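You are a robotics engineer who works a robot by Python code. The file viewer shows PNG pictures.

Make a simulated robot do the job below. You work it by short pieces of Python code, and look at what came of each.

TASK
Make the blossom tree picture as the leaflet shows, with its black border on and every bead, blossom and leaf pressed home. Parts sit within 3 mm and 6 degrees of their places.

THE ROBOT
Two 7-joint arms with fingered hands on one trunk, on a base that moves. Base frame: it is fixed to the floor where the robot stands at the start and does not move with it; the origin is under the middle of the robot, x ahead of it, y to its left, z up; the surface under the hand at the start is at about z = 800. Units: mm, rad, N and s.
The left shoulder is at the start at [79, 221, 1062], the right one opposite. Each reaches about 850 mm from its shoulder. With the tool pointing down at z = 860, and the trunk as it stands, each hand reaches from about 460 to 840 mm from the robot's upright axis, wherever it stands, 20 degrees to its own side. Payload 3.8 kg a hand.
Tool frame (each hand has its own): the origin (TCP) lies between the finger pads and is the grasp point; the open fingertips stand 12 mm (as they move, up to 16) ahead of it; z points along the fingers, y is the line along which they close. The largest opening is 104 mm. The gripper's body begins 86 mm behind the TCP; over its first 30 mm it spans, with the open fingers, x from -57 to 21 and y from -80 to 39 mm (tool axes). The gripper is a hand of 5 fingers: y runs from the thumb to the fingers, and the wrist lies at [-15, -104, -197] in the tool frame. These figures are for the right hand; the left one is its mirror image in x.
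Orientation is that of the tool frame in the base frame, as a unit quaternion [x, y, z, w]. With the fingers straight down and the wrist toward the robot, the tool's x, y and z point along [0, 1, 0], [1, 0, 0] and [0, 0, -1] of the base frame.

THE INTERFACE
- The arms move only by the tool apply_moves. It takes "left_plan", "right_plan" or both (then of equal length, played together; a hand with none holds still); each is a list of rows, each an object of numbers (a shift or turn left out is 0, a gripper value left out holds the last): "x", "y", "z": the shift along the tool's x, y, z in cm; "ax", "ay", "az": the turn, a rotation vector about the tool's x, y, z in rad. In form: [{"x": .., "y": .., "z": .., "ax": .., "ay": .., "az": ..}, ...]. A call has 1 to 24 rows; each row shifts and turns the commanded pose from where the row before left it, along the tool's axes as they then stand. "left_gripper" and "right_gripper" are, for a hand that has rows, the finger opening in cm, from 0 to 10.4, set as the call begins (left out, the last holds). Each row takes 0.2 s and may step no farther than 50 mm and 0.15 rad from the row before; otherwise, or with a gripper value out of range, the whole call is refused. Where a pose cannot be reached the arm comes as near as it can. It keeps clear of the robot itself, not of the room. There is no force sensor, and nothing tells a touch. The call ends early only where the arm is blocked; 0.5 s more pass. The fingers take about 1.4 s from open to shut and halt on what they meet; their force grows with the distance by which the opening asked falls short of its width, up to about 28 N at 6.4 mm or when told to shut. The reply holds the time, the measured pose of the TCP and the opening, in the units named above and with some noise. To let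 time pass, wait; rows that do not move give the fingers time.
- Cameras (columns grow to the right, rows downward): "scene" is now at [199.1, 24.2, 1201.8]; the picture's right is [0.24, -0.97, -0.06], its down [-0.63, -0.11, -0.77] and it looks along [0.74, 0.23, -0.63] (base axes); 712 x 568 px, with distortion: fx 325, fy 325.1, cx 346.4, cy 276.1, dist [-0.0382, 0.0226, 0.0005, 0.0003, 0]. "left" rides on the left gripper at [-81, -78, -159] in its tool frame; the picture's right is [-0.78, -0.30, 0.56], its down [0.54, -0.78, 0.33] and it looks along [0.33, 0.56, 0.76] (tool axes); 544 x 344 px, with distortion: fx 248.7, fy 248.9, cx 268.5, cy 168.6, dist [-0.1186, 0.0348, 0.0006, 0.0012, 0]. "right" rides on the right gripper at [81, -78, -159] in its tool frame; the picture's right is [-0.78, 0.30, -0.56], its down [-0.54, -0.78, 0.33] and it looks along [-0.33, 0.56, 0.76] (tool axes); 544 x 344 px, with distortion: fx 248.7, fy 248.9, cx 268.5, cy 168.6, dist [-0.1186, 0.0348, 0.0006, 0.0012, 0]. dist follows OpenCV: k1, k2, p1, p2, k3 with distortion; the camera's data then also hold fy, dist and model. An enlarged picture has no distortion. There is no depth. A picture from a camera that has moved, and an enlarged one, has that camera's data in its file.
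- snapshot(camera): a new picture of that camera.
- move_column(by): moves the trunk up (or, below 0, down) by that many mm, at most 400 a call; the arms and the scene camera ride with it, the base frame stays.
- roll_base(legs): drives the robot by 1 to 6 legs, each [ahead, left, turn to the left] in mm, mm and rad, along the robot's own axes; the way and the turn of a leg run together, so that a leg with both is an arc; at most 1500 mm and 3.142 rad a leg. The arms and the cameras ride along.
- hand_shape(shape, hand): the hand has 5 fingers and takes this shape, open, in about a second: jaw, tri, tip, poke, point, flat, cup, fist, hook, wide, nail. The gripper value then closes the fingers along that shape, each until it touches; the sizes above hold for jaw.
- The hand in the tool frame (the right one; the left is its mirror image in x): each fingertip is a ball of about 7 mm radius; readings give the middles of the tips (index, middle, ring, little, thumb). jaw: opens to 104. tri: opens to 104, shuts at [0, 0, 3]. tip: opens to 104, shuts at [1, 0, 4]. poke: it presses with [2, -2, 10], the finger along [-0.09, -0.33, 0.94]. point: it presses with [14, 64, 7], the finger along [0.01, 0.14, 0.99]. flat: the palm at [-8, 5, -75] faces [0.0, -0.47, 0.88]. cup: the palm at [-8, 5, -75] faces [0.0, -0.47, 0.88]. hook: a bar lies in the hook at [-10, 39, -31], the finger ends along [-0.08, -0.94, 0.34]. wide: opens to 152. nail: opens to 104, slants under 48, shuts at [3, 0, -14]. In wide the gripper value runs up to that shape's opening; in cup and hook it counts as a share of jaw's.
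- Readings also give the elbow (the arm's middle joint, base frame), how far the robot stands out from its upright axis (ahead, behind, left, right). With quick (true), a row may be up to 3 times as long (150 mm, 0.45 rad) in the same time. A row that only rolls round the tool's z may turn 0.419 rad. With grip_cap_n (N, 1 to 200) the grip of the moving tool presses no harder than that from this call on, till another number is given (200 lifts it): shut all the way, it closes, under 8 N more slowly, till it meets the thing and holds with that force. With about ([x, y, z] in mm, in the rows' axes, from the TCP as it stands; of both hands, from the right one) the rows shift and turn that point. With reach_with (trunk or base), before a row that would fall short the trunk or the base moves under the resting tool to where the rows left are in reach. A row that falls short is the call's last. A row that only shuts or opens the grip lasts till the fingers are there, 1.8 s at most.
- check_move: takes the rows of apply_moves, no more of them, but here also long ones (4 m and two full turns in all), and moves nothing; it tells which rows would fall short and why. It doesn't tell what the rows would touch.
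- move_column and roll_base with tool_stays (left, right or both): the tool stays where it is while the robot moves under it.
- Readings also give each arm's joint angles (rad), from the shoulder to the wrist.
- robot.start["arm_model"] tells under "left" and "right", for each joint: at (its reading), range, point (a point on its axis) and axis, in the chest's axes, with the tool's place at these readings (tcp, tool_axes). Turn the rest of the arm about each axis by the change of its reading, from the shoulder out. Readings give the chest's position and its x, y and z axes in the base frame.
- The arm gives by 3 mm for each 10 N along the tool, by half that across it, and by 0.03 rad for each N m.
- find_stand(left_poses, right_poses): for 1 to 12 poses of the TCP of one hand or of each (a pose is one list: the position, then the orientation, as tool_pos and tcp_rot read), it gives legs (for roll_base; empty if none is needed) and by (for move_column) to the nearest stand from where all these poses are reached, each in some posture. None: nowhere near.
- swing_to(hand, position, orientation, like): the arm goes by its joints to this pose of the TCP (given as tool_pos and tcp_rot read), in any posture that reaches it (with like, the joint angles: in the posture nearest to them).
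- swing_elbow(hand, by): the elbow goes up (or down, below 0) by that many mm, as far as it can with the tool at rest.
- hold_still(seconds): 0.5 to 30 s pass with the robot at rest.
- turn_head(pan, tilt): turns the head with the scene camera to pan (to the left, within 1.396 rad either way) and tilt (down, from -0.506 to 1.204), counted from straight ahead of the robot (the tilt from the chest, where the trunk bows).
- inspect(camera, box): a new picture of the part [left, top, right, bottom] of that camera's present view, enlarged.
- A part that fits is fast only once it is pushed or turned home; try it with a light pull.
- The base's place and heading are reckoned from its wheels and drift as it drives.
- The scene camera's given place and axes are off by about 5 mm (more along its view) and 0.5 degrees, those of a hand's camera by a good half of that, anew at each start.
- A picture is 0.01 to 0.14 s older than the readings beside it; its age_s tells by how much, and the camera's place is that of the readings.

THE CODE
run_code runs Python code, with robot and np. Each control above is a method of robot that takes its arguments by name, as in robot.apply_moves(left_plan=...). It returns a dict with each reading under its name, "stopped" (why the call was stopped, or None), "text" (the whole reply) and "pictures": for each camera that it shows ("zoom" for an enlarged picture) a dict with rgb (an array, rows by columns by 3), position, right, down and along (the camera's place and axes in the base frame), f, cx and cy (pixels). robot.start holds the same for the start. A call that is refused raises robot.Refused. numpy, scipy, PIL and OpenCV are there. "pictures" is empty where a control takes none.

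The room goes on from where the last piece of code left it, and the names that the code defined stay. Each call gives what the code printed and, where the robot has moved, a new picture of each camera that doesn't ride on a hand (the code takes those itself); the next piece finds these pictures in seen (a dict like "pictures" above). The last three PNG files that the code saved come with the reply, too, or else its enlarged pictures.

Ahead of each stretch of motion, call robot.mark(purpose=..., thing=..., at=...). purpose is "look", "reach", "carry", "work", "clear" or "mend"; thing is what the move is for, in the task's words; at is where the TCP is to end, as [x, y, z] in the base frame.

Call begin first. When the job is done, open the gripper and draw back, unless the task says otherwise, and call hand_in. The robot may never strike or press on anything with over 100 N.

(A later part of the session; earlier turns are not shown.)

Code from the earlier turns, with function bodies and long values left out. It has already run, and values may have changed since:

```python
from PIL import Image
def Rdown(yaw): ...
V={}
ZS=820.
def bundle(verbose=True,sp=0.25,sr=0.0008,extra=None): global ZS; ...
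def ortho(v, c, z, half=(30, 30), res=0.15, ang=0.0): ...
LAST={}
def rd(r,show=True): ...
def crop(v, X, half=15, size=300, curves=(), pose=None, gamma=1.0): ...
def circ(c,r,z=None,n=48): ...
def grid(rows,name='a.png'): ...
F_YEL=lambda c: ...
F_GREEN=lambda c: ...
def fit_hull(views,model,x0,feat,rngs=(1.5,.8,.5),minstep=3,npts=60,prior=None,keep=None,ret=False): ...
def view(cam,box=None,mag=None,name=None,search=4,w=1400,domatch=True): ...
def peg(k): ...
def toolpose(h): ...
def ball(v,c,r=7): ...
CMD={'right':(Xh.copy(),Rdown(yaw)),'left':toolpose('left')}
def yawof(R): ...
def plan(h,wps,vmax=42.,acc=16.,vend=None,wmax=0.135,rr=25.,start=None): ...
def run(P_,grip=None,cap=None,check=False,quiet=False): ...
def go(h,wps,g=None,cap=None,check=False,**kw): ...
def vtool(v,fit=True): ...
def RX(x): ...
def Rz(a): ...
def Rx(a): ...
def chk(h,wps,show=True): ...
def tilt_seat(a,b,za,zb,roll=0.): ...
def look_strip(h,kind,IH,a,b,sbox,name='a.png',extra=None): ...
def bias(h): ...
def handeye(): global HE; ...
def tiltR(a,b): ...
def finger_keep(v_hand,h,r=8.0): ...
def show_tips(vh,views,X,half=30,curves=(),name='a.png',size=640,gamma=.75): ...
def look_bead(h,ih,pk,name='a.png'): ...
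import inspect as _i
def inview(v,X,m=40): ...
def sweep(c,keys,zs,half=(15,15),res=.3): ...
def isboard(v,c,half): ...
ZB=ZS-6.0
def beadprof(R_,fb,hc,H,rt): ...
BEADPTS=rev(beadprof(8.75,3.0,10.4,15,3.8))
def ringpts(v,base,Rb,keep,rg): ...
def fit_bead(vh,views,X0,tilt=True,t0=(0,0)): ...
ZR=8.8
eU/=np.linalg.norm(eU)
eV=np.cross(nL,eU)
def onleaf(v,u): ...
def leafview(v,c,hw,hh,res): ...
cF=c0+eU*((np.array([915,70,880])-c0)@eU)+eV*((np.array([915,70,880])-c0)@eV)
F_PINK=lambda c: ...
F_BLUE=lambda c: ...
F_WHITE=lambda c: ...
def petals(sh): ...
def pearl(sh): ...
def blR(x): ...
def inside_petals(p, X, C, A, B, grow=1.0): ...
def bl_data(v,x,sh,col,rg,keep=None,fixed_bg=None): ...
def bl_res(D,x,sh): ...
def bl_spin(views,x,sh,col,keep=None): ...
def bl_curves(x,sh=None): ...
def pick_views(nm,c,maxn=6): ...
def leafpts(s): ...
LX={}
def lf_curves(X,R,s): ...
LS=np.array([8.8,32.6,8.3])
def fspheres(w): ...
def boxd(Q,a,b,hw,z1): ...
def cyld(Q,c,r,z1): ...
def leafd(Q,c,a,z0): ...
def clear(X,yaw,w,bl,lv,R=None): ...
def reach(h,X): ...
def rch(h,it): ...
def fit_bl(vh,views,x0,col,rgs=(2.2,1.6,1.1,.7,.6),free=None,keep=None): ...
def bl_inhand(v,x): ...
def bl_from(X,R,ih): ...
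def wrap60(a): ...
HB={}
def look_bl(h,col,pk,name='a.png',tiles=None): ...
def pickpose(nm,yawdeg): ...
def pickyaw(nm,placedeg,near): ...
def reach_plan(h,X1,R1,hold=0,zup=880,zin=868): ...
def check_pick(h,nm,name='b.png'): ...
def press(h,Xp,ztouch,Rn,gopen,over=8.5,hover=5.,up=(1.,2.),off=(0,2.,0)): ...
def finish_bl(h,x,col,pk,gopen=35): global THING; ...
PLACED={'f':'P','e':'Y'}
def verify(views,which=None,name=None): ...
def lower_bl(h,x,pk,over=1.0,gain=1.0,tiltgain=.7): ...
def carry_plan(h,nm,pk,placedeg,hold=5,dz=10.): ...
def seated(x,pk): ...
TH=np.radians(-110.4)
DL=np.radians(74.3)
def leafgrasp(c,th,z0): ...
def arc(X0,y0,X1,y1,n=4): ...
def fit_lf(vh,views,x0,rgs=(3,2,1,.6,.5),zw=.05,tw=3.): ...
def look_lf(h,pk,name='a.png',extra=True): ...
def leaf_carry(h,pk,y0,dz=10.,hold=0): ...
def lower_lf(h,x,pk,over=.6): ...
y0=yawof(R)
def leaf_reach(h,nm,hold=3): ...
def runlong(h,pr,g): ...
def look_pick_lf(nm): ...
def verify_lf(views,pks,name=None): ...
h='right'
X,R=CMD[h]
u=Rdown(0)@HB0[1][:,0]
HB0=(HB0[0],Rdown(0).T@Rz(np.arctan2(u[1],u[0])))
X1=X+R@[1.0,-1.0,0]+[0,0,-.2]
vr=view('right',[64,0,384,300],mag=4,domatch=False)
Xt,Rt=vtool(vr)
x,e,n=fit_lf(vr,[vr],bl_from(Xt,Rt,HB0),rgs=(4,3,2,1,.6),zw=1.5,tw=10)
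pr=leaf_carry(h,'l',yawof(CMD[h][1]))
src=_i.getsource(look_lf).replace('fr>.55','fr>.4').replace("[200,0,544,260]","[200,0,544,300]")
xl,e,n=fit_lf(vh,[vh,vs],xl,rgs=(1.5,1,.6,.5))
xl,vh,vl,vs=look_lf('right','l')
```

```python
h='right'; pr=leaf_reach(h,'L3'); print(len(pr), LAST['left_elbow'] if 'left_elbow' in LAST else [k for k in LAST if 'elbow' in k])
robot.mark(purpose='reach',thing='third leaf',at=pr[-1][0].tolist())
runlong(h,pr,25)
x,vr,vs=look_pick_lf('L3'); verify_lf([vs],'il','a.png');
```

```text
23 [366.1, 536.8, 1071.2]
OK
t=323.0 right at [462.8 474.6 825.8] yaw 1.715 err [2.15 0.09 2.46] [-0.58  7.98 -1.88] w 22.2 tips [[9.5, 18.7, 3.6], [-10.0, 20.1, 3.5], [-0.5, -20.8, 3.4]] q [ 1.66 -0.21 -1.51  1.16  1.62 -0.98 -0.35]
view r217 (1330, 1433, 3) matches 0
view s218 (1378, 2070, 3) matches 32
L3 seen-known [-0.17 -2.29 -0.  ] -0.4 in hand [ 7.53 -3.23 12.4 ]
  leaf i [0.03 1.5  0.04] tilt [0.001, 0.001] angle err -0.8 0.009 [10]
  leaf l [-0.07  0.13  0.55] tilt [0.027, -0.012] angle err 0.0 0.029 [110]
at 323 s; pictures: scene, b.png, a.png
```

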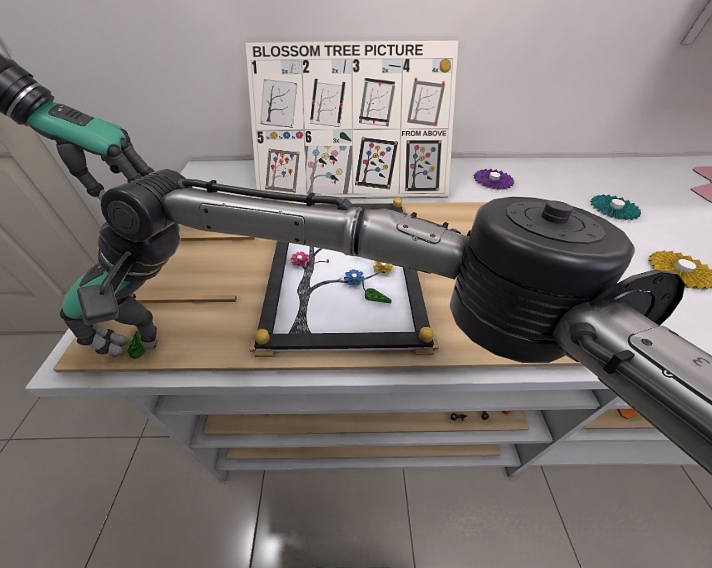

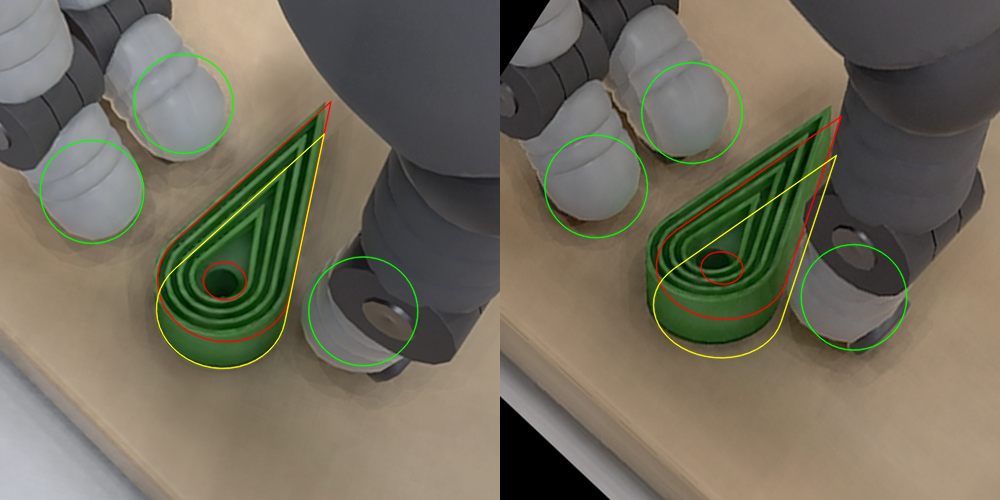

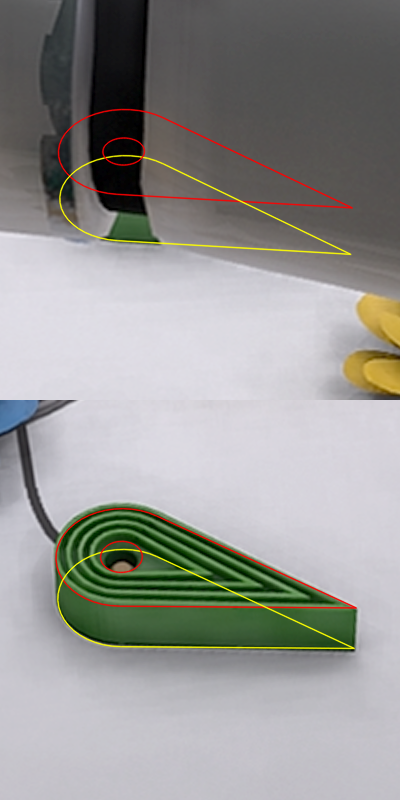

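```python
x2,e,n=fit_lf(vr,[vr],x,rgs=(2,1,.6,.5,.4),zw=.01,tw=100); Xt,Rt=vtool(vr); ih=Rt.T@(x2[:3]-Xt); print('free depth in hand',ih,e,n,'vtool',Xt,'cmd',CMD['right'][0])
x3,e,n=fit_lf(None,[vs],np.r_[LX['L3'][:2],ZB,0,0,LX['L3'][2]],rgs=(2,1,.6),zw=5,tw=100); print('scene',x3,e,n)
# the same test on the earlier picks, for the bias
for k,nm in (('r197','L1'),('r208','L2')):
    xx,e,n=fit_hull([V[k]],lambda q:leafpts(LS)@Rz(q[3]).T+q[:3],np.r_[LX[nm][:2],ZB,LX[nm][2]],F_GREEN,rngs=(2,1,.6,.5,.4),minstep=2,npts=110); a,b=vtool(V[k]); print(nm,b.T@(xx[:3]-a),e)
xx,e,n=fit_hull([vr],lambda q:leafpts(LS)@Rz(q[3]).T+q[:3],np.r_[x[:3],x[5]],F_GREEN,rngs=(2,1,.6,.5,.4),minstep=2,npts=110); print('L3',Rt.T@(xx[:3]-Xt),e)
# the leaf's ray in the hand camera, put through the leaf as the scene camera sees it
print(Rt.T@(x3[:3]-Xt))
```

```text
free depth in hand [ 7.45 -3.13 12.6 ] 0.04211030840293037 [100] vtool [462.22 474.9  824.1 ] cmd [460.65 474.51 823.34]
scene [455.62 472.54 811.75  -0.    -0.02   0.41] 0.054653532884017544 [106]
L1 [ 4.02 -1.55 12.75] 0.031379290251915534
L2 [ 6.   -2.07 12.33] 0.04296092542887975
L3 [ 6.86 -2.74 14.4 ] 0.03191818885619902
[ 6.79 -1.4  12.4 ]
at 323 s; pictures: none, as the robot has not moved
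```

```python
h='right'; X,R=CMD[h]; X1=X+R@[1.7,-1.3,0]+[0,0,-2.0]
robot.mark(purpose='reach',thing='third leaf',at=X1.tolist())
run({h:[(X1,R)]})
run({h:[(X1,R)]*5},{h:13})
vr=view('right',[64,0,384,300],mag=4,domatch=False); Xt,Rt=vtool(vr); x,e,n=fit_lf(vr,[vr],bl_from(Xt,Rt,(np.array([5.5,-1.,11.6]),HB0[1])),rgs=(4,3,2,1,.6),zw=1.5,tw=10); HB[h]=bl_inhand(vr,x)
print('in hand',HB[h][0],'turned %.1f'%np.degrees(x[5]-LX['L3'][2]),x[3:5],e,n)
show_tips(vr,[vr],x[:3]+blR(x)@[8,0,4],half=30,curves=lf_curves(x[:3],blR(x),LS),name='b.png',size=480)
assert e<.15 and abs(np.degrees(x[5]-LX['L3'][2]))<20 and np.linalg.norm(x[3:5])<.15
pr=leaf_carry(h,'h',yawof(CMD[h][1]),dz=10.5); print(len(pr))
robot.mark(purpose='carry',thing='third leaf to its peg',at=pr[-1][0].tolist())
runlong(h,pr,None)
xl,vh,vl,vs=look_lf(h,'h')
```

```text
t=323.7 right at [460.5 475.2 823.6] yaw 1.713 err [1.34 2.23 2.26] [-2.29  3.85 -3.88] w 22.4 tips [[9.5, 18.7, 3.6], [-10.0, 20.1, 3.5], [-0.9, -19.5, 3.3]] q [ 1.66 -0.2  -1.52  1.17  1.61 -0.97 -0.35]
t=325.4 right at [460.1 475.1 823.4] yaw 1.713 err [0.94 2.13 2.06] [-0.44  5.99 -3.88] w 12.5 tips [[9.5, 13.6, 4.2], [-8.1, 14.1, 4.5], [0.5, -14.0, 3.6]] q [ 1.66 -0.2  -1.52  1.17  1.61 -0.97 -0.35]
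view r219 (1330, 1433, 3) matches 0
in hand [ 6.33 -0.46 11.6 ] turned -5.1 [-0.03 -0.  ] 0.03983955753626794 [82]
place yaw -31.141913673474317
21
OK
t=329.9 right at [639.1 227.9 840. ] yaw -0.542 err [-0.06  0.21  0.31] [-4.69  4.24  1.11] w 11.8 tips [[9.5, 13.6, 4.2], [-8.1, 14.1, 4.5], [0.3, -15.4, 3.0]] q [ 1.9   0.12 -1.75  1.4   1.07 -1.64  1.9 ]
view r220 (1330, 1433, 3) matches 13
view l221 (1671, 1906, 3) matches 15
view s222 (1182, 1027, 3) matches 18
  visible in left 1.0
  visible in scene 0.75
leaf-peg [-0.19  0.82 10.41] tilt [0.007, 0.007] angle err 2.7 0.07 [89, 68, 69] in hand [ 6.12 -1.09 11.48] actual-cmd [ 0.47  0.67 -0.19]
at 330 s; pictures: scene, b.png, a.png
```

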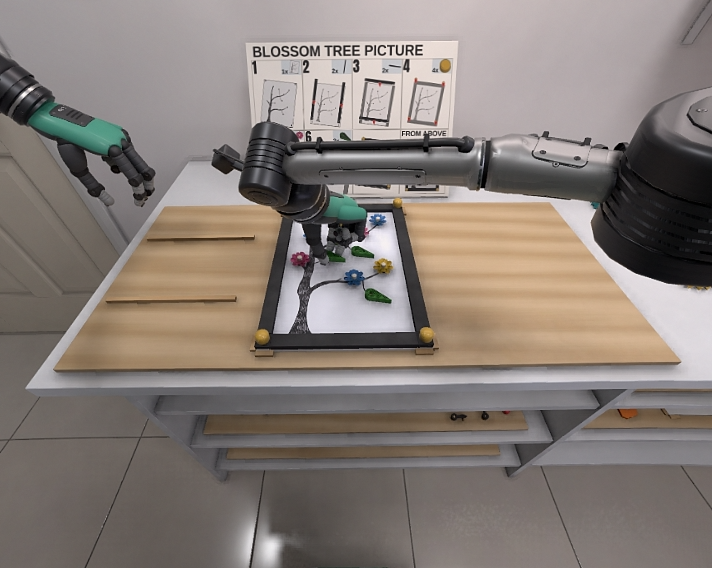

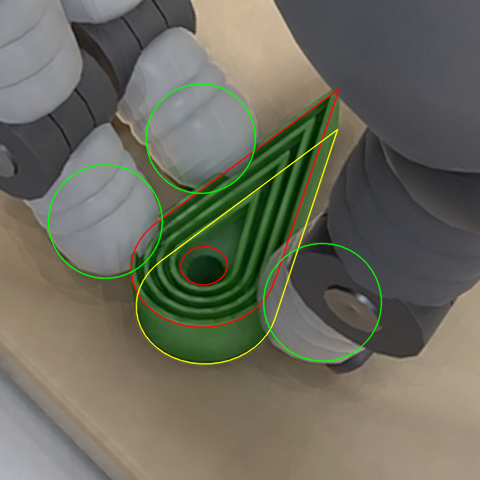

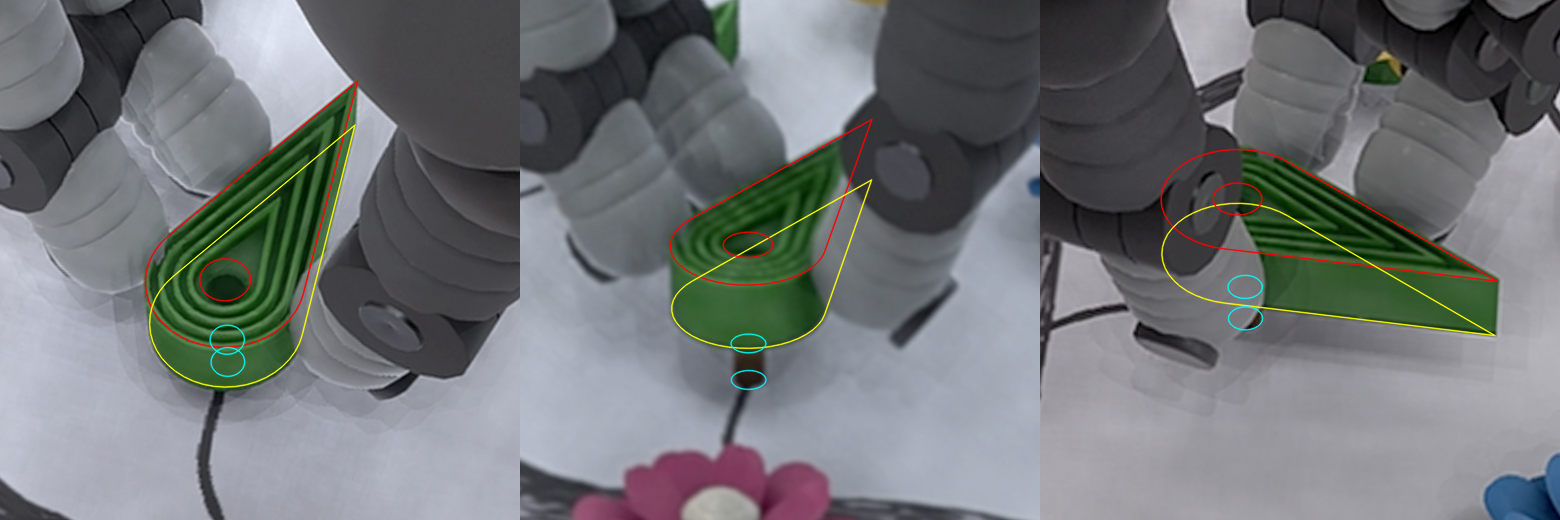

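```python
lower_lf('right',xl,'h'); xl,vh,vl,vs=look_lf('right','h')
```

```text
t=331.4 right at [640.3 227.6 828.3] yaw -0.593 err [ 1.25  0.59 -0.38] [-1.88  3.53 -2.54] w 11.8 tips [[9.5, 13.6, 4.2], [-8.1, 14.1, 4.5], [-0.3, -16.5, 2.7]] q [ 1.88  0.1  -1.75  1.37  1.07 -1.65  1.94]
view r223 (1330, 1433, 3) matches 10
view l224 (1671, 1906, 3) matches 16
view s225 (1182, 1027, 3) matches 16
  visible in left 0.92
  visible in scene 0.75
leaf-peg [ 0.05 -0.22  0.77] tilt [-0.016, 0.044] angle err 0.1 0.065 [88, 64, 72] in hand [ 5.66 -1.37 11.07] actual-cmd [0.98 0.64 0.76]
at 331 s; pictures: scene, a.png
```

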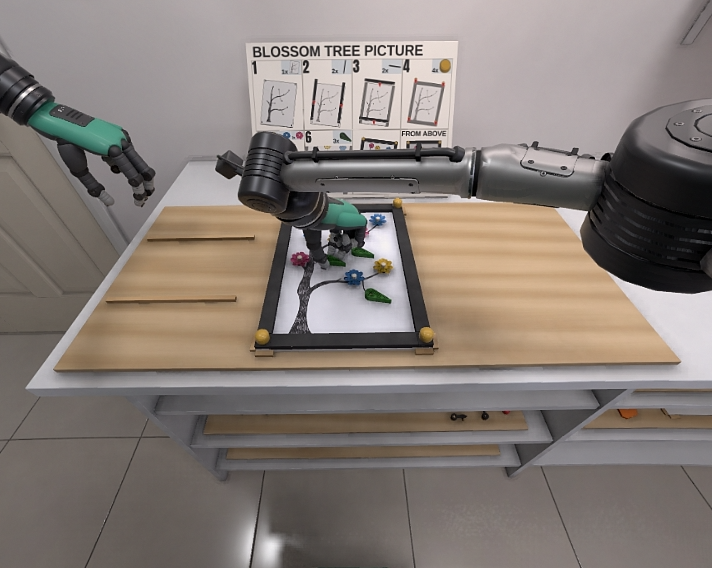

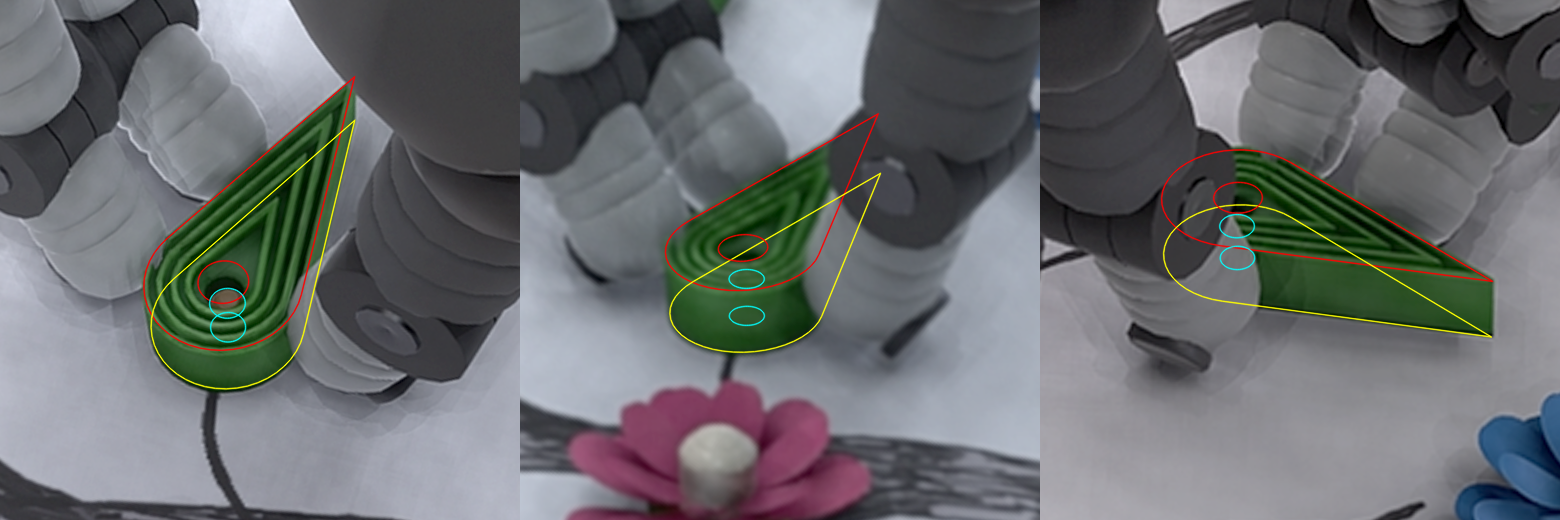

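```python
h='right'; X,R=CMD[h]; y0=yawof(R); print('clear',clear(X,y0,23,[peg(k) for k in PLACED],[(peg('i'),TH,ZS)]))
Rn=Rdown(np.radians(10)); Xn=np.r_[peg('g')[:2],ZS+48]-Rn@[2.6,.3,0]
pr=[(X,R)]*3+plan(h,[(np.r_[X[:2],846],R),(np.r_[X[:2],ZS+48],Rdown(y0+.1)),(Xn,Rn)],acc=14,vend=8,rr=[6,12],wmax=.14)
robot.mark(purpose='clear',thing='third leaf; then one finger out for pressing',at=Xn.tolist())
run({h:pr},{h:23},check=True)
r=rd(robot.hand_shape(shape='poke',hand='right'),False); print(r['text'][:300]); print(LAST['right_fingertips'],LAST['right_width'])
vh=view(h,[0,0,400,344],mag=4); vl=view('left',[200,0,544,300],mag=5); vs=view('scene',[270,150,440,345]); bundle(False)
verify_lf([vl,vs,vh],'hil','a.png'); Image.fromarray(vh['rgb']).resize((vh['rgb'].shape[1]//2,vh['rgb'].shape[0]//2)).save('b.png')
Xt,Rt=vtool(vh); tp=Xt+np.array(LAST['right_fingertips'])@Rt.T
grid([[crop(v,Xt+[0,0,15],70,600,[(ball(v,t),(0,255,0)) for t in tp],gamma=.7)[0] for v in (vl,vh)]],'c.png')
```

```text
clear 6.4274584159128185
t=335.1 right at [639.7 277.7 865.3] yaw 0.174 err [ 2.1   1.12 -0.29] [-1.53  1.29 -0.38] w 22.2 tips [[8.5, 17.7, 4.5], [-8.3, 19.2, 3.9], [0.1, -20.0, 3.1]] q [ 1.93  0.21 -1.7   1.5   1.06 -1.26  1.3 ]
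clock: 336.7
left_tool_pos: [670.8, 561.6, 914.4]
left_tcp_rot: [0.996, 0.086, 0.0, 0.0]
left_width: 33.8
left_shape: tri
left_fingertips: [[-8.9, 25.2, 4.8], [7.9, 24.9, 4.3], [24.9, -6.9, -55.0], [36.9, -7.4, -61.2], [0.2, -25.4, 2.8]]
left_joint angles: [1.772, 0.552, -0.902, 0.363, 1.604, -1.81,
[[1.7, 3.3, 3.6], [-8.6, -3.4, -42.5], [-24.7, -6.9, -51.2], [-37.7, -7.0, -54.9], [10.2, 1.0, -37.9]] 0.1
view r226 (1534, 1787, 3) matches 23
view l227 (1671, 1906, 3) matches 16
view s228 (1182, 1027, 3) matches 25
  leaf h [ 0.25 -0.07  0.41] tilt [0.01, -0.024] angle err -1.7 0.06 [95, 102, 0]
  leaf i [-0.08  0.07  0.26] tilt [0.004, -0.026] angle err 0.1 0.048 [30, 108, 30]
  leaf l [-1.52  0.06  2.21] tilt [0.002, -0.015] angle err -1.2 0.034 [108]
at 337 s; pictures: scene, a.png, b.png, c.png
```

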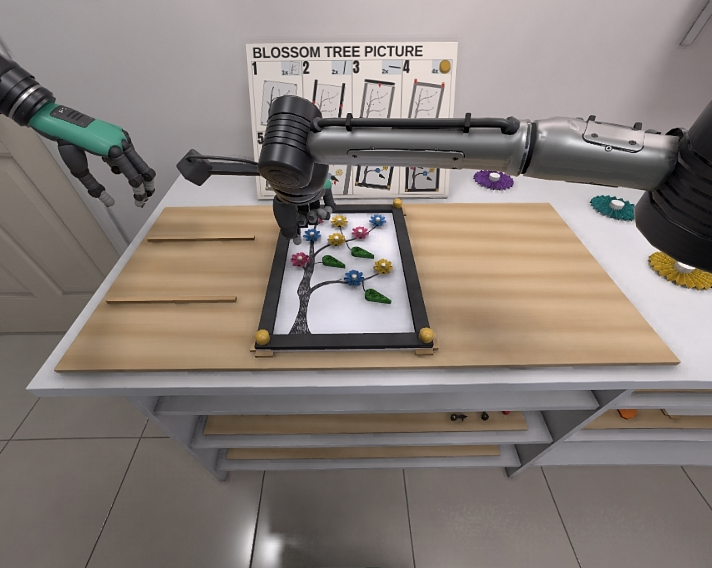

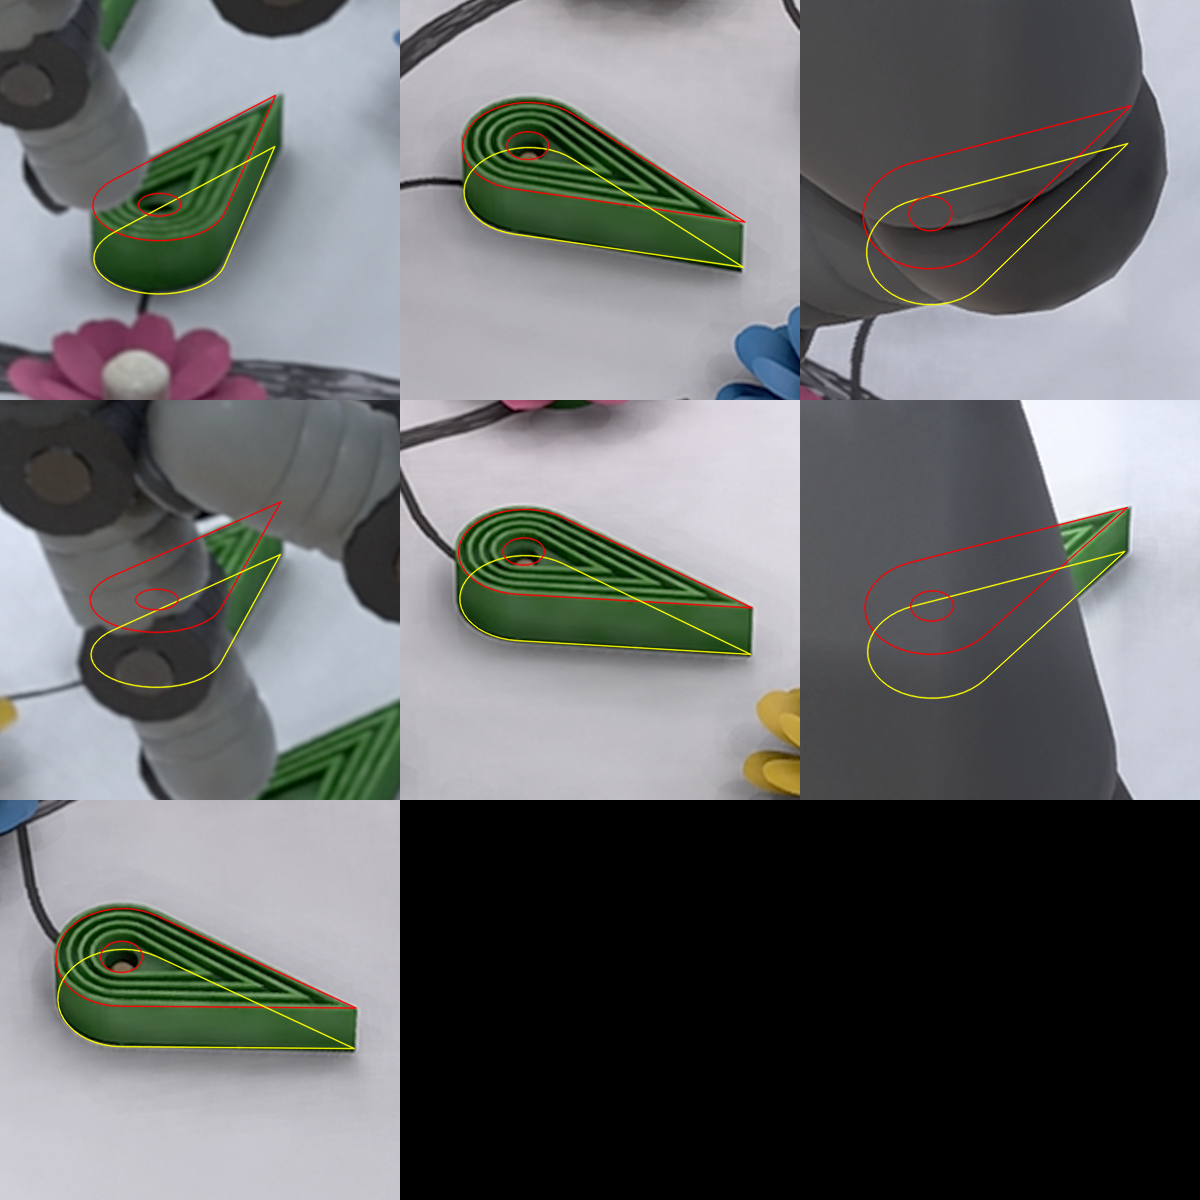

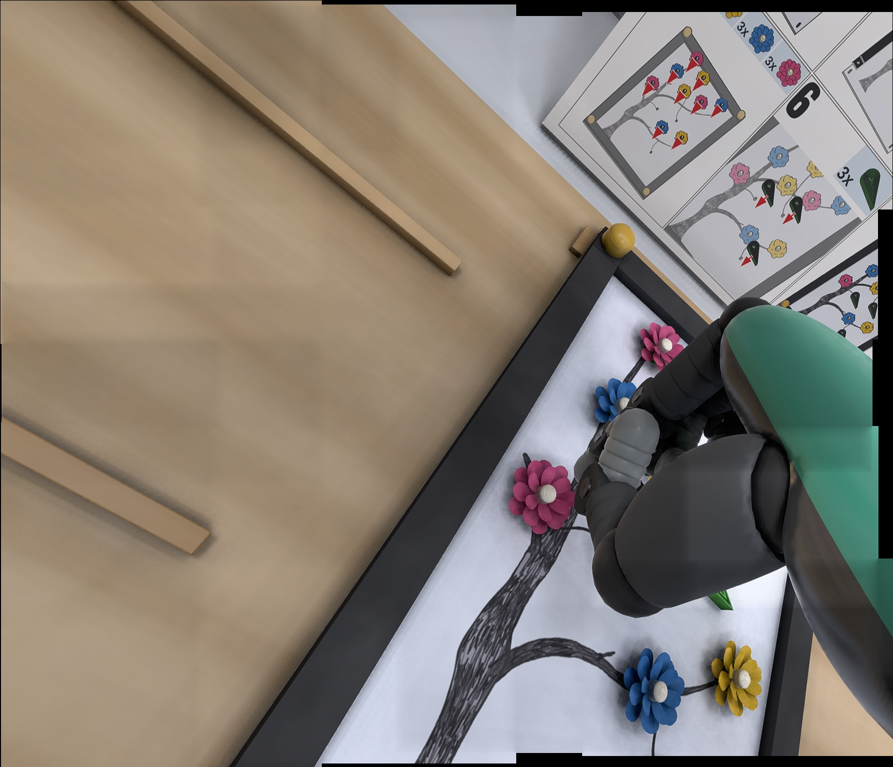

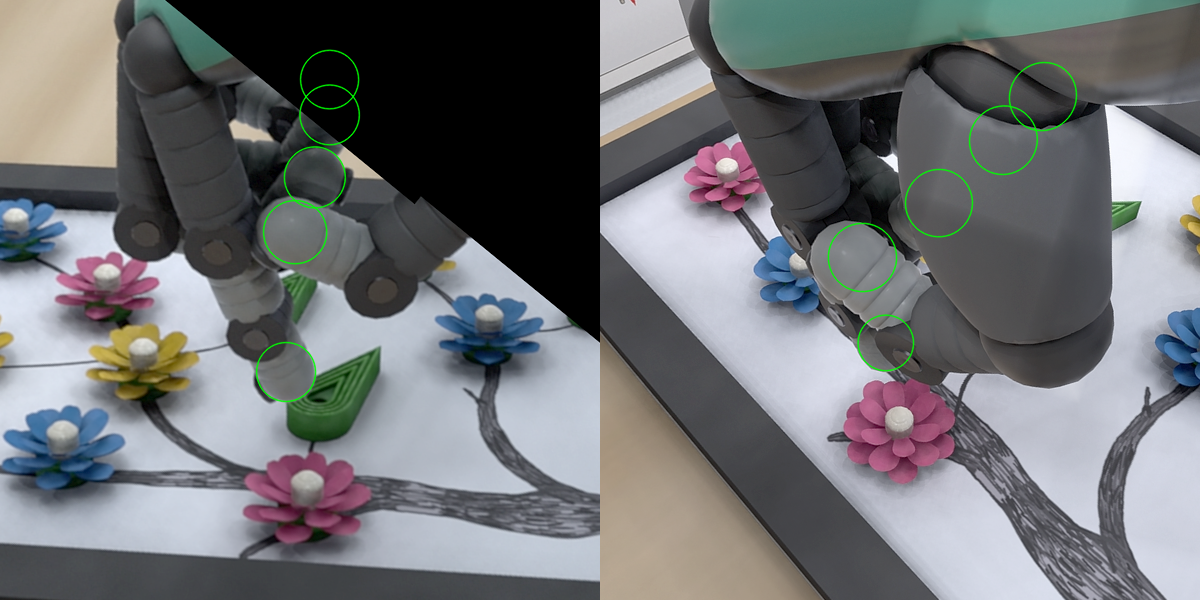

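```python
h='right'; BALL=np.array([1.8,3.0,3.6])
def Rpoke(yawdeg,lean=.2): return Rdown(np.radians(yawdeg))@Rx(-lean)
Rp=Rpoke(15); print('finger dir',Rp@[-.09,-.33,.94])
if (Rp@[-.09,-.33,.94])[2]>-.95: raise RuntimeError('lean sign')
def poke(pk,zc,Rp,over=9.5,zt=31.,thing=''):
    X,R=CMD[h]; B0=X+R@BALL; T=lambda z:np.r_[peg(pk)[:2],ZS+z]-Rp@BALL
    wps=[] if B0[2]>ZS+zt-1 else [(X+[0,0,ZS+zt-B0[2]],R)]
    pr=plan(h,wps+[(T(zt+(0 if wps else 3)),Rp),(T(zc+2.5),Rp)],vmax=24,acc=12,vend=5,rr=7)
    pr+=[(T(zc+2.5-d),Rp) for d in np.r_[np.linspace(0,2.5+over,5)[1:],2.5+over]]
    robot.mark(purpose='work',thing=thing,at=pr[-1][0].tolist())
    run({h:pr},check=True)
    X,R=toolpose(h); b=X+R@np.array(LAST['right_fingertips'][0]); print('   ball at',b-peg(pk),'force about %.0f N'%((X[2]-CMD[h][0][2])/.3))
poke('g',22.2,Rp,thing='press the last pink blossom squarely home')
X,R=toolpose(h); b=X+R@np.array(LAST['right_fingertips'][0])-peg('g')
if np.linalg.norm(b[:2])<4.5 and 19<b[2]<24:
    poke('h',14.9,Rp,thing='press a leaf home')
vl=view('left',[250,20,480,220],mag=6); vs=view('scene',[280,170,420,320]); bundle(False)
verify_lf([vl,vs],'h','a.png');
```

```text
finger dir [-0.11 -0.12 -0.99]
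t=338.8 right at [635.8 278.2 841.2] yaw 0.255 err [1.45 1.68 7.96] [  7.48 -13.25  -6.18] w 0.1 tips [[2.3, 0.2, 3.4], [-9.7, -4.0, -47.3], [5.4, -2.2, -41.0]] q [ 1.9   0.29 -1.8   1.7   0.74 -1.15  1.5 ]
   ball at [-1.31  1.46 20.32] force about 27 N
t=341.3 right at [640.9 231.6 835.4] yaw 0.253 err [2.01 0.95 9.46] [  9.22 -14.59  -7.27] w 0.1 tips [[1.4, -0.1, 3.3], [-9.7, -4.0, -47.3], [5.4, -2.2, -41.0]] q [ 1.91  0.43 -1.83  1.8   0.72 -1.11  1.49]
   ball at [-0.82 -0.21 14.55] force about 32 N
view l229 (1329, 1531, 3) matches 10
view s230 (909, 844, 3) matches 18
  leaf h [-0.16  0.02  0.48] tilt [0.003, -0.003] angle err -1.6 0.049 [88, 77]
at 341 s; pictures: scene, a.png
```

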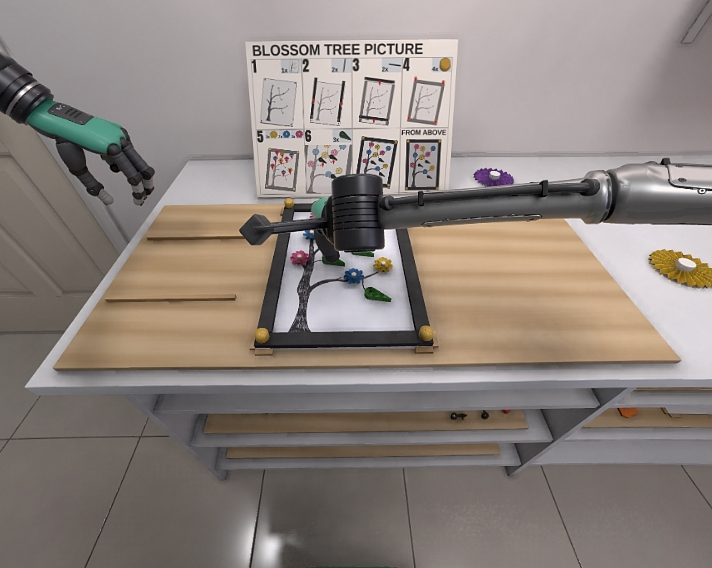

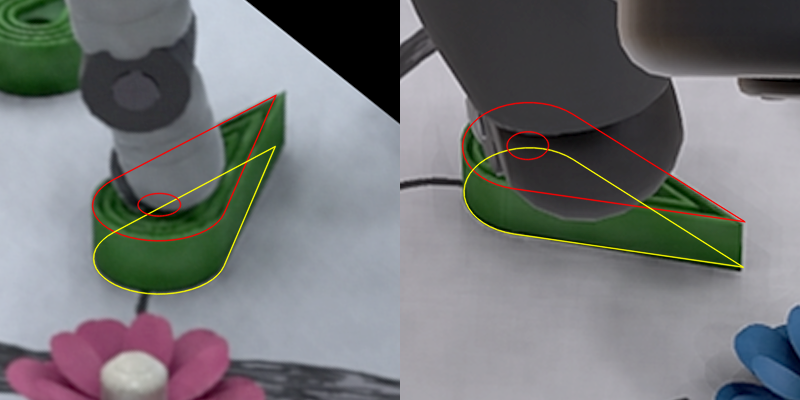

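```python
h='right'; BALL=np.array([1.8,1.0,3.5])
def ball_ok(pk):
    X,R=toolpose(h); b=X+R@np.array(LAST['right_fingertips'][0])-peg(pk); return np.linalg.norm(b[:2])<4 and 12.5<b[2]<17
poke('i',14.9,Rpoke(25),over=9,thing='press the second leaf home'); assert ball_ok('i')
poke('l',14.9,Rpoke(42),over=9,thing='press the third leaf home'); assert ball_ok('l')
X,R=CMD[h]; Xe=np.array([600,-70,930.])
robot.mark(purpose='clear',thing='hand off the finished picture',at=Xe.tolist())
go(h,[(np.r_[X[:2],885],R),(Xe,Rdown(np.radians(60)))],acc=16,rr=28,check=True)
vl=view('left',[200,0,544,300],mag=6); vr=view('right',[60,0,400,260],mag=6); vs=view('scene',[240,140,460,365],name='b.png'); bundle(False)
verify_lf([vs,vr,vl],'hil','a.png'); verify([vs,vr,vl],name='c.png')
for k in ('TL','TR','BL','BR'):
    vv=[v for v in (vs,vr,vl) if inview(v,peg(k)+[0,0,15],50)]
    x,e,n=fit_hull(vv,lambda x:BEADPTS+x,peg(k)+[0,0,7.5],F_YEL,rngs=(2,1,.6),minstep=2,npts=70,prior=lambda x:(x-peg(k))[:2]*1.); print(k,x-peg(k),round(e,2),n)
```

```text
t=343.8 right at [669.7 184.4 836. ] yaw 0.433 err [2.85 0.7  9.25] [  4.81 -10.66  -3.63] w 0.1 tips [[1.4, -0.1, 3.3], [-9.7, -4.0, -47.3], [5.4, -2.2, -41.0]] q [ 1.93  0.61 -1.85  1.79  0.81 -0.84  1.2 ]
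   ball at [ 2.05 -0.12 15.14] force about 31 N
t=346.9 right at [569.7 161.8 835.1] yaw 0.730 err [0.77 3.67 8.35] [ 7.88 -6.26 -3.01] w 0.1 tips [[2.5, -1.4, 2.1], [-9.7, -4.0, -47.3], [5.4, -2.2, -41.0]] q [ 1.96  0.89 -1.9   2.14  0.83 -0.7   0.98]
   ball at [-1.64  2.46 15.14] force about 28 N
t=349.4 right at [600.2 -67.7 930.3] yaw 1.047 err [0.2 2.3 0.3] [ 0.52  1.93 -0.31] w 0.1 tips [[2.7, 0.4, 2.8], [-9.7, -4.0, -47.3], [5.4, -2.2, -41.0]] q [ 2.16  1.28 -1.8   1.78  2.01 -1.09 -0.54]
view l231 (2001, 2289, 3) matches 16
view r232 (1731, 2275, 3) matches 39
view s233 (1365, 1332, 3) matches 36
  leaf h [-0.19 -0.03  0.49] tilt [0.001, -0.006] angle err -2.3 0.086 [110, 108, 109]
  leaf i [-0.24 -0.1   0.58] tilt [-0.004, -0.02] angle err -0.6 0.077 [108, 109, 107]
  leaf l [-0.06  0.06  0.3 ] tilt [-0.001, 0.0] angle err -1.5 0.046 [110, 110]
  placed f [-0.07 -0.03  0.18] tilt [-0.005, -0.001] spin err -0.4 0.128
  placed e [-0.1   0.05  0.19] tilt [0.002, -0.004] spin err -5.1 0.13
  placed a [ 0.07 -0.01  0.34] tilt [-0.003, -0.018] spin err 2.8 0.132
  placed c [-0.29  0.11  0.29] tilt [-0.001, 0.007] spin err -4.3 0.11
  placed b [-0.21 -0.02  0.2 ] tilt [0.0, 0.004] spin err 0.1 0.12
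  placed j [-0.07  0.11  0.33] tilt [-0.005, 0.005] spin err 0.1 0.135
  placed d [-0.07  0.24  0.22] tilt [0.003, -0.008] spin err -0.4 0.121
  placed k [-0.24  0.03  0.23] tilt [-0.007, 0.011] spin err -0.9 0.111
  placed g [0.18 0.14 0.22] tilt [0.004, -0.013] spin err -6.7 0.123
TL [-0.24  0.01  7.83] 0.11 [70, 68, 56]
TR [-0.77  0.15  8.2 ] 0.15 [70, 67, 46]
BL [-0.07 -0.06  7.78] 0.13 [63]
BR [ 0.04 -0.06  7.64] 0.18 [61, 61]
at 349 s; pictures: scene, b.png, a.png, c.png
```

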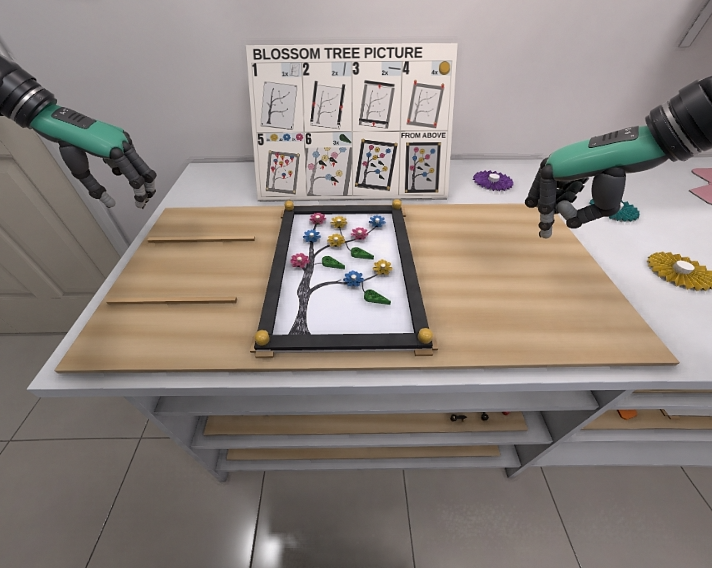

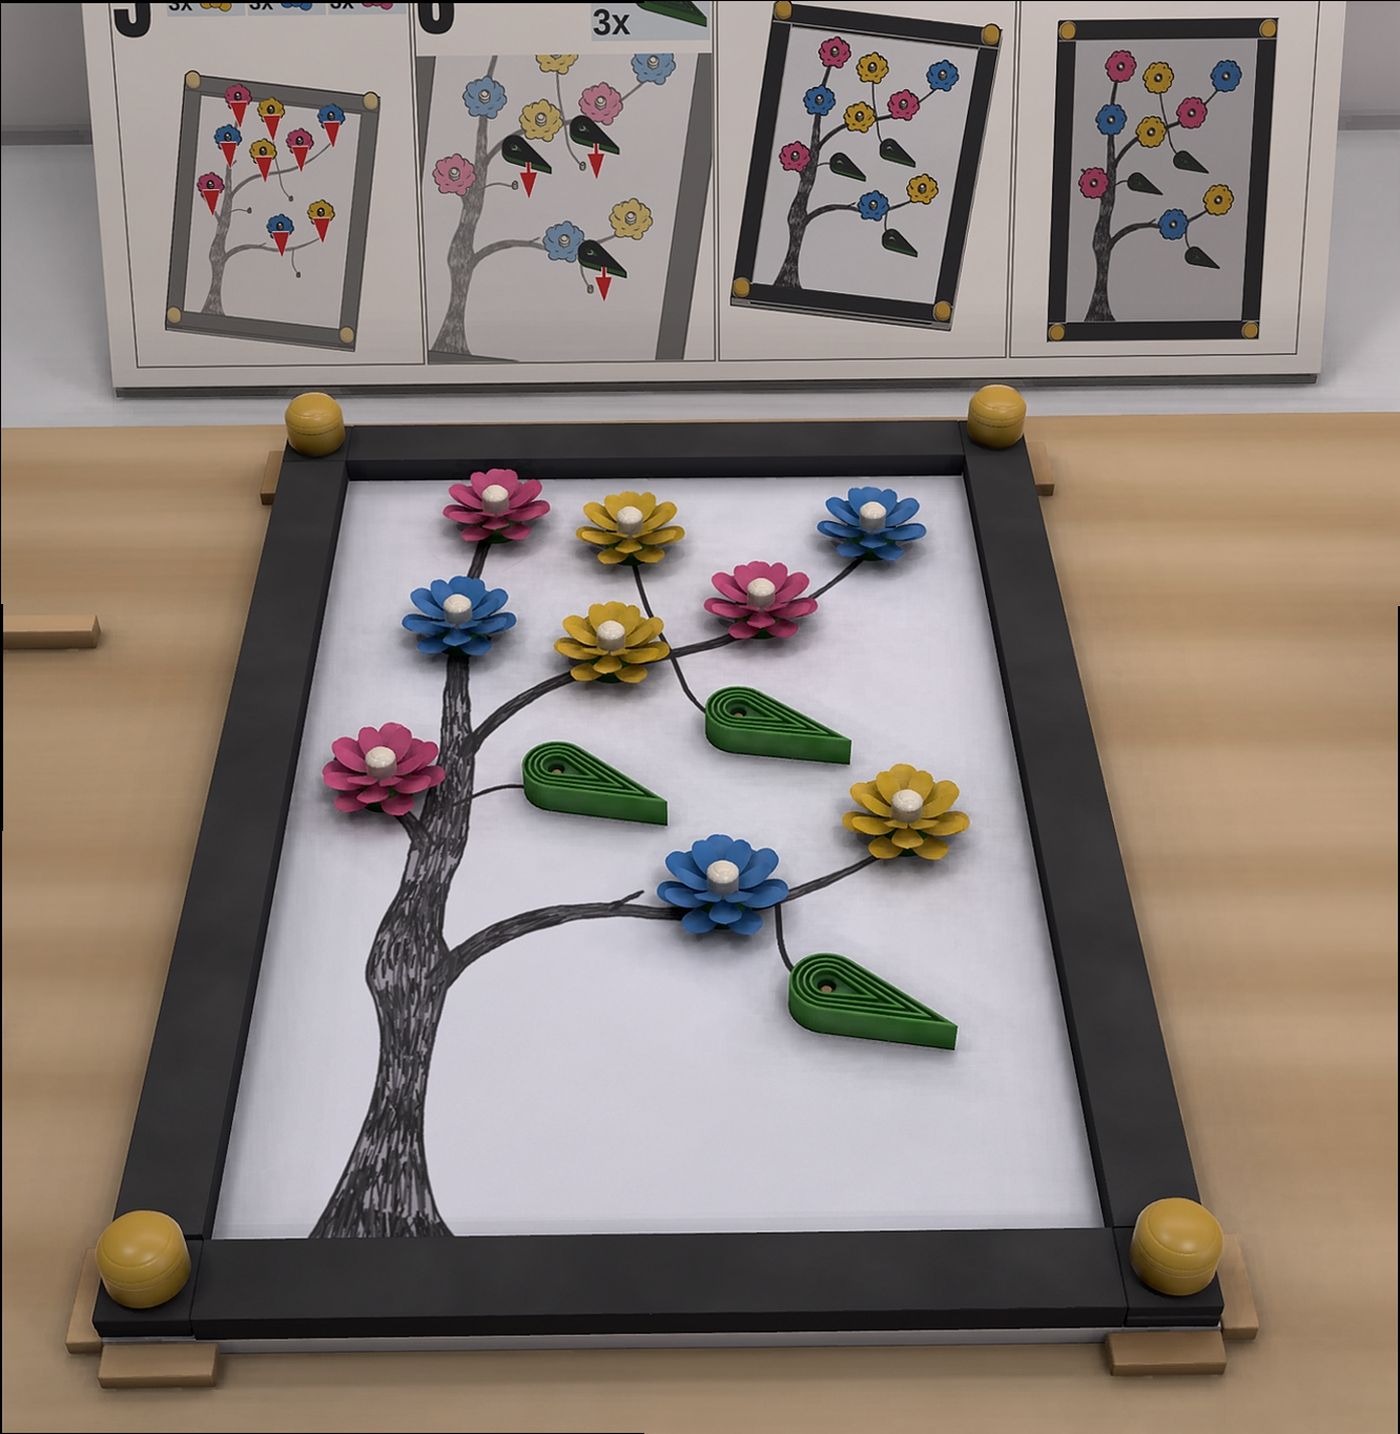

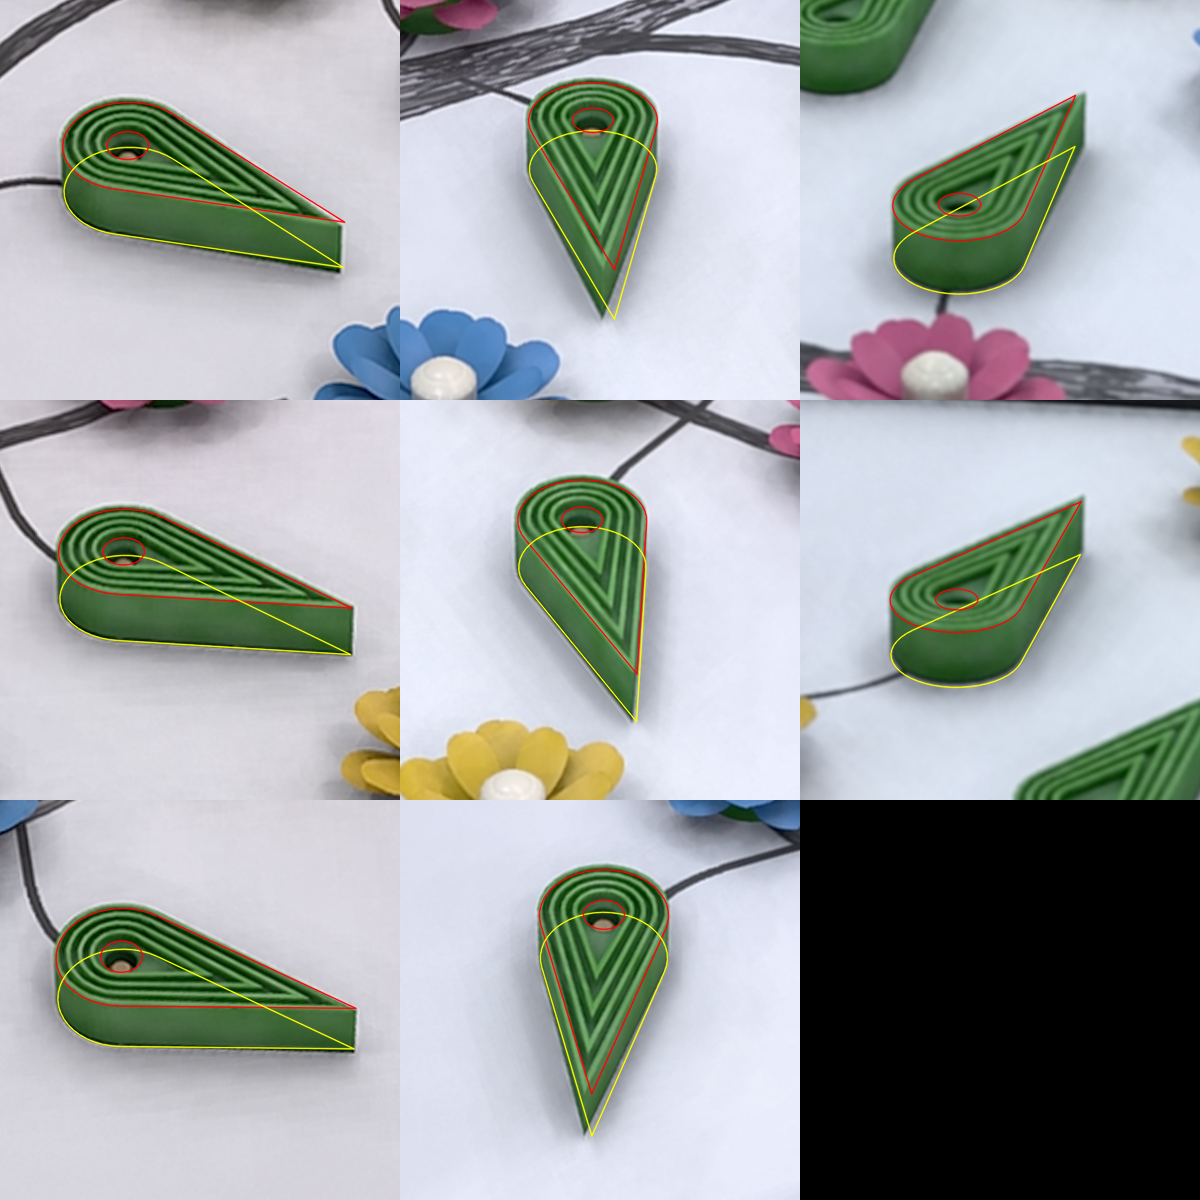

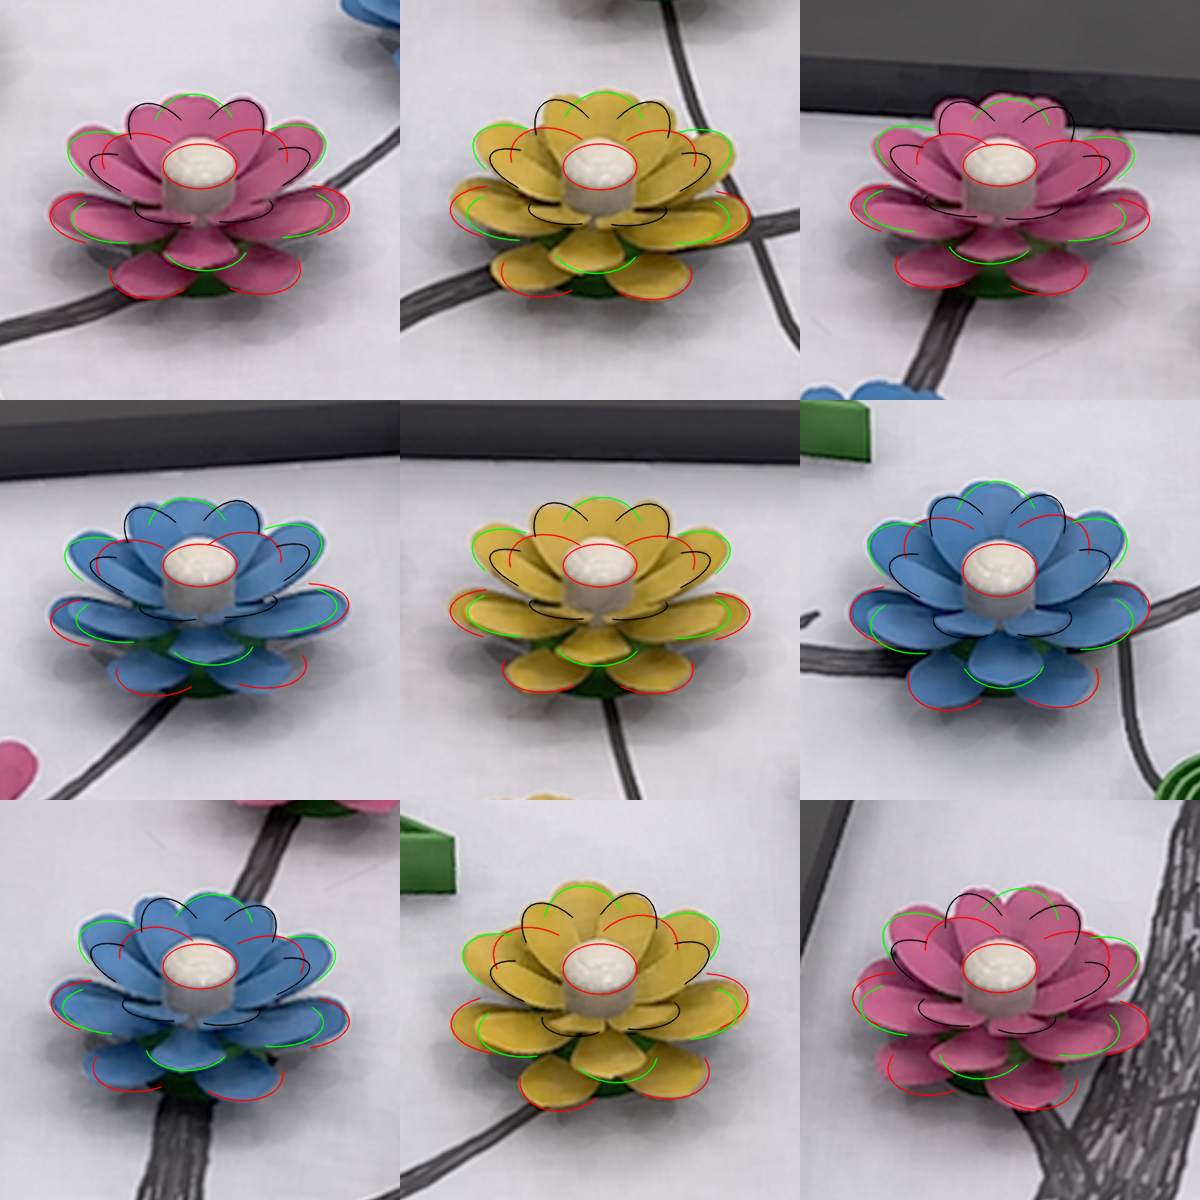

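```python
ims=[]
for k in ('TL','TR','BL','BR'):
    vv=[v for v in (vs,vr,vl) if inview(v,peg(k)+[0,0,15],50)]
    cv=[circ(peg(k)+[0,0,7.7+ZR],8.75)]
    ims.append([crop(v,peg(k)+[0,0,11],22,380,cv,gamma=.65)[0] for v in vv])
grid(ims,'a.png')
robot.mark(purpose='clear',thing='open the right hand, clear of the picture',at=CMD['right'][0].tolist())
r=rd(robot.hand_shape(shape='jaw',hand='right'),False); print(LAST['right_width'],LAST['left_width'],r.get('stopped'))
# top view of the finished picture beside the leaflet's top view
c=(peg('TL')+peg('BR'))/2; top=ortho(vs,c,ZS+9,(125,175),.4,ang=.075)
lf=leafview(V['s116'],cF+eU*16.3-eV*14.5,39,55,.126); H=max(top.shape[0],lf.shape[0])
Image.fromarray(np.hstack([np.pad(top,((0,H-top.shape[0]),(0,0),(0,0))),np.pad(lf,((0,H-lf.shape[0]),(0,0),(0,0)))])).save('b.png')
Image.fromarray(robot.start['pictures']['scene']['rgb']).save('c.png')
```

```text
96.4 33.8 None
at 350 s; pictures: scene, a.png, b.png, c.png
```

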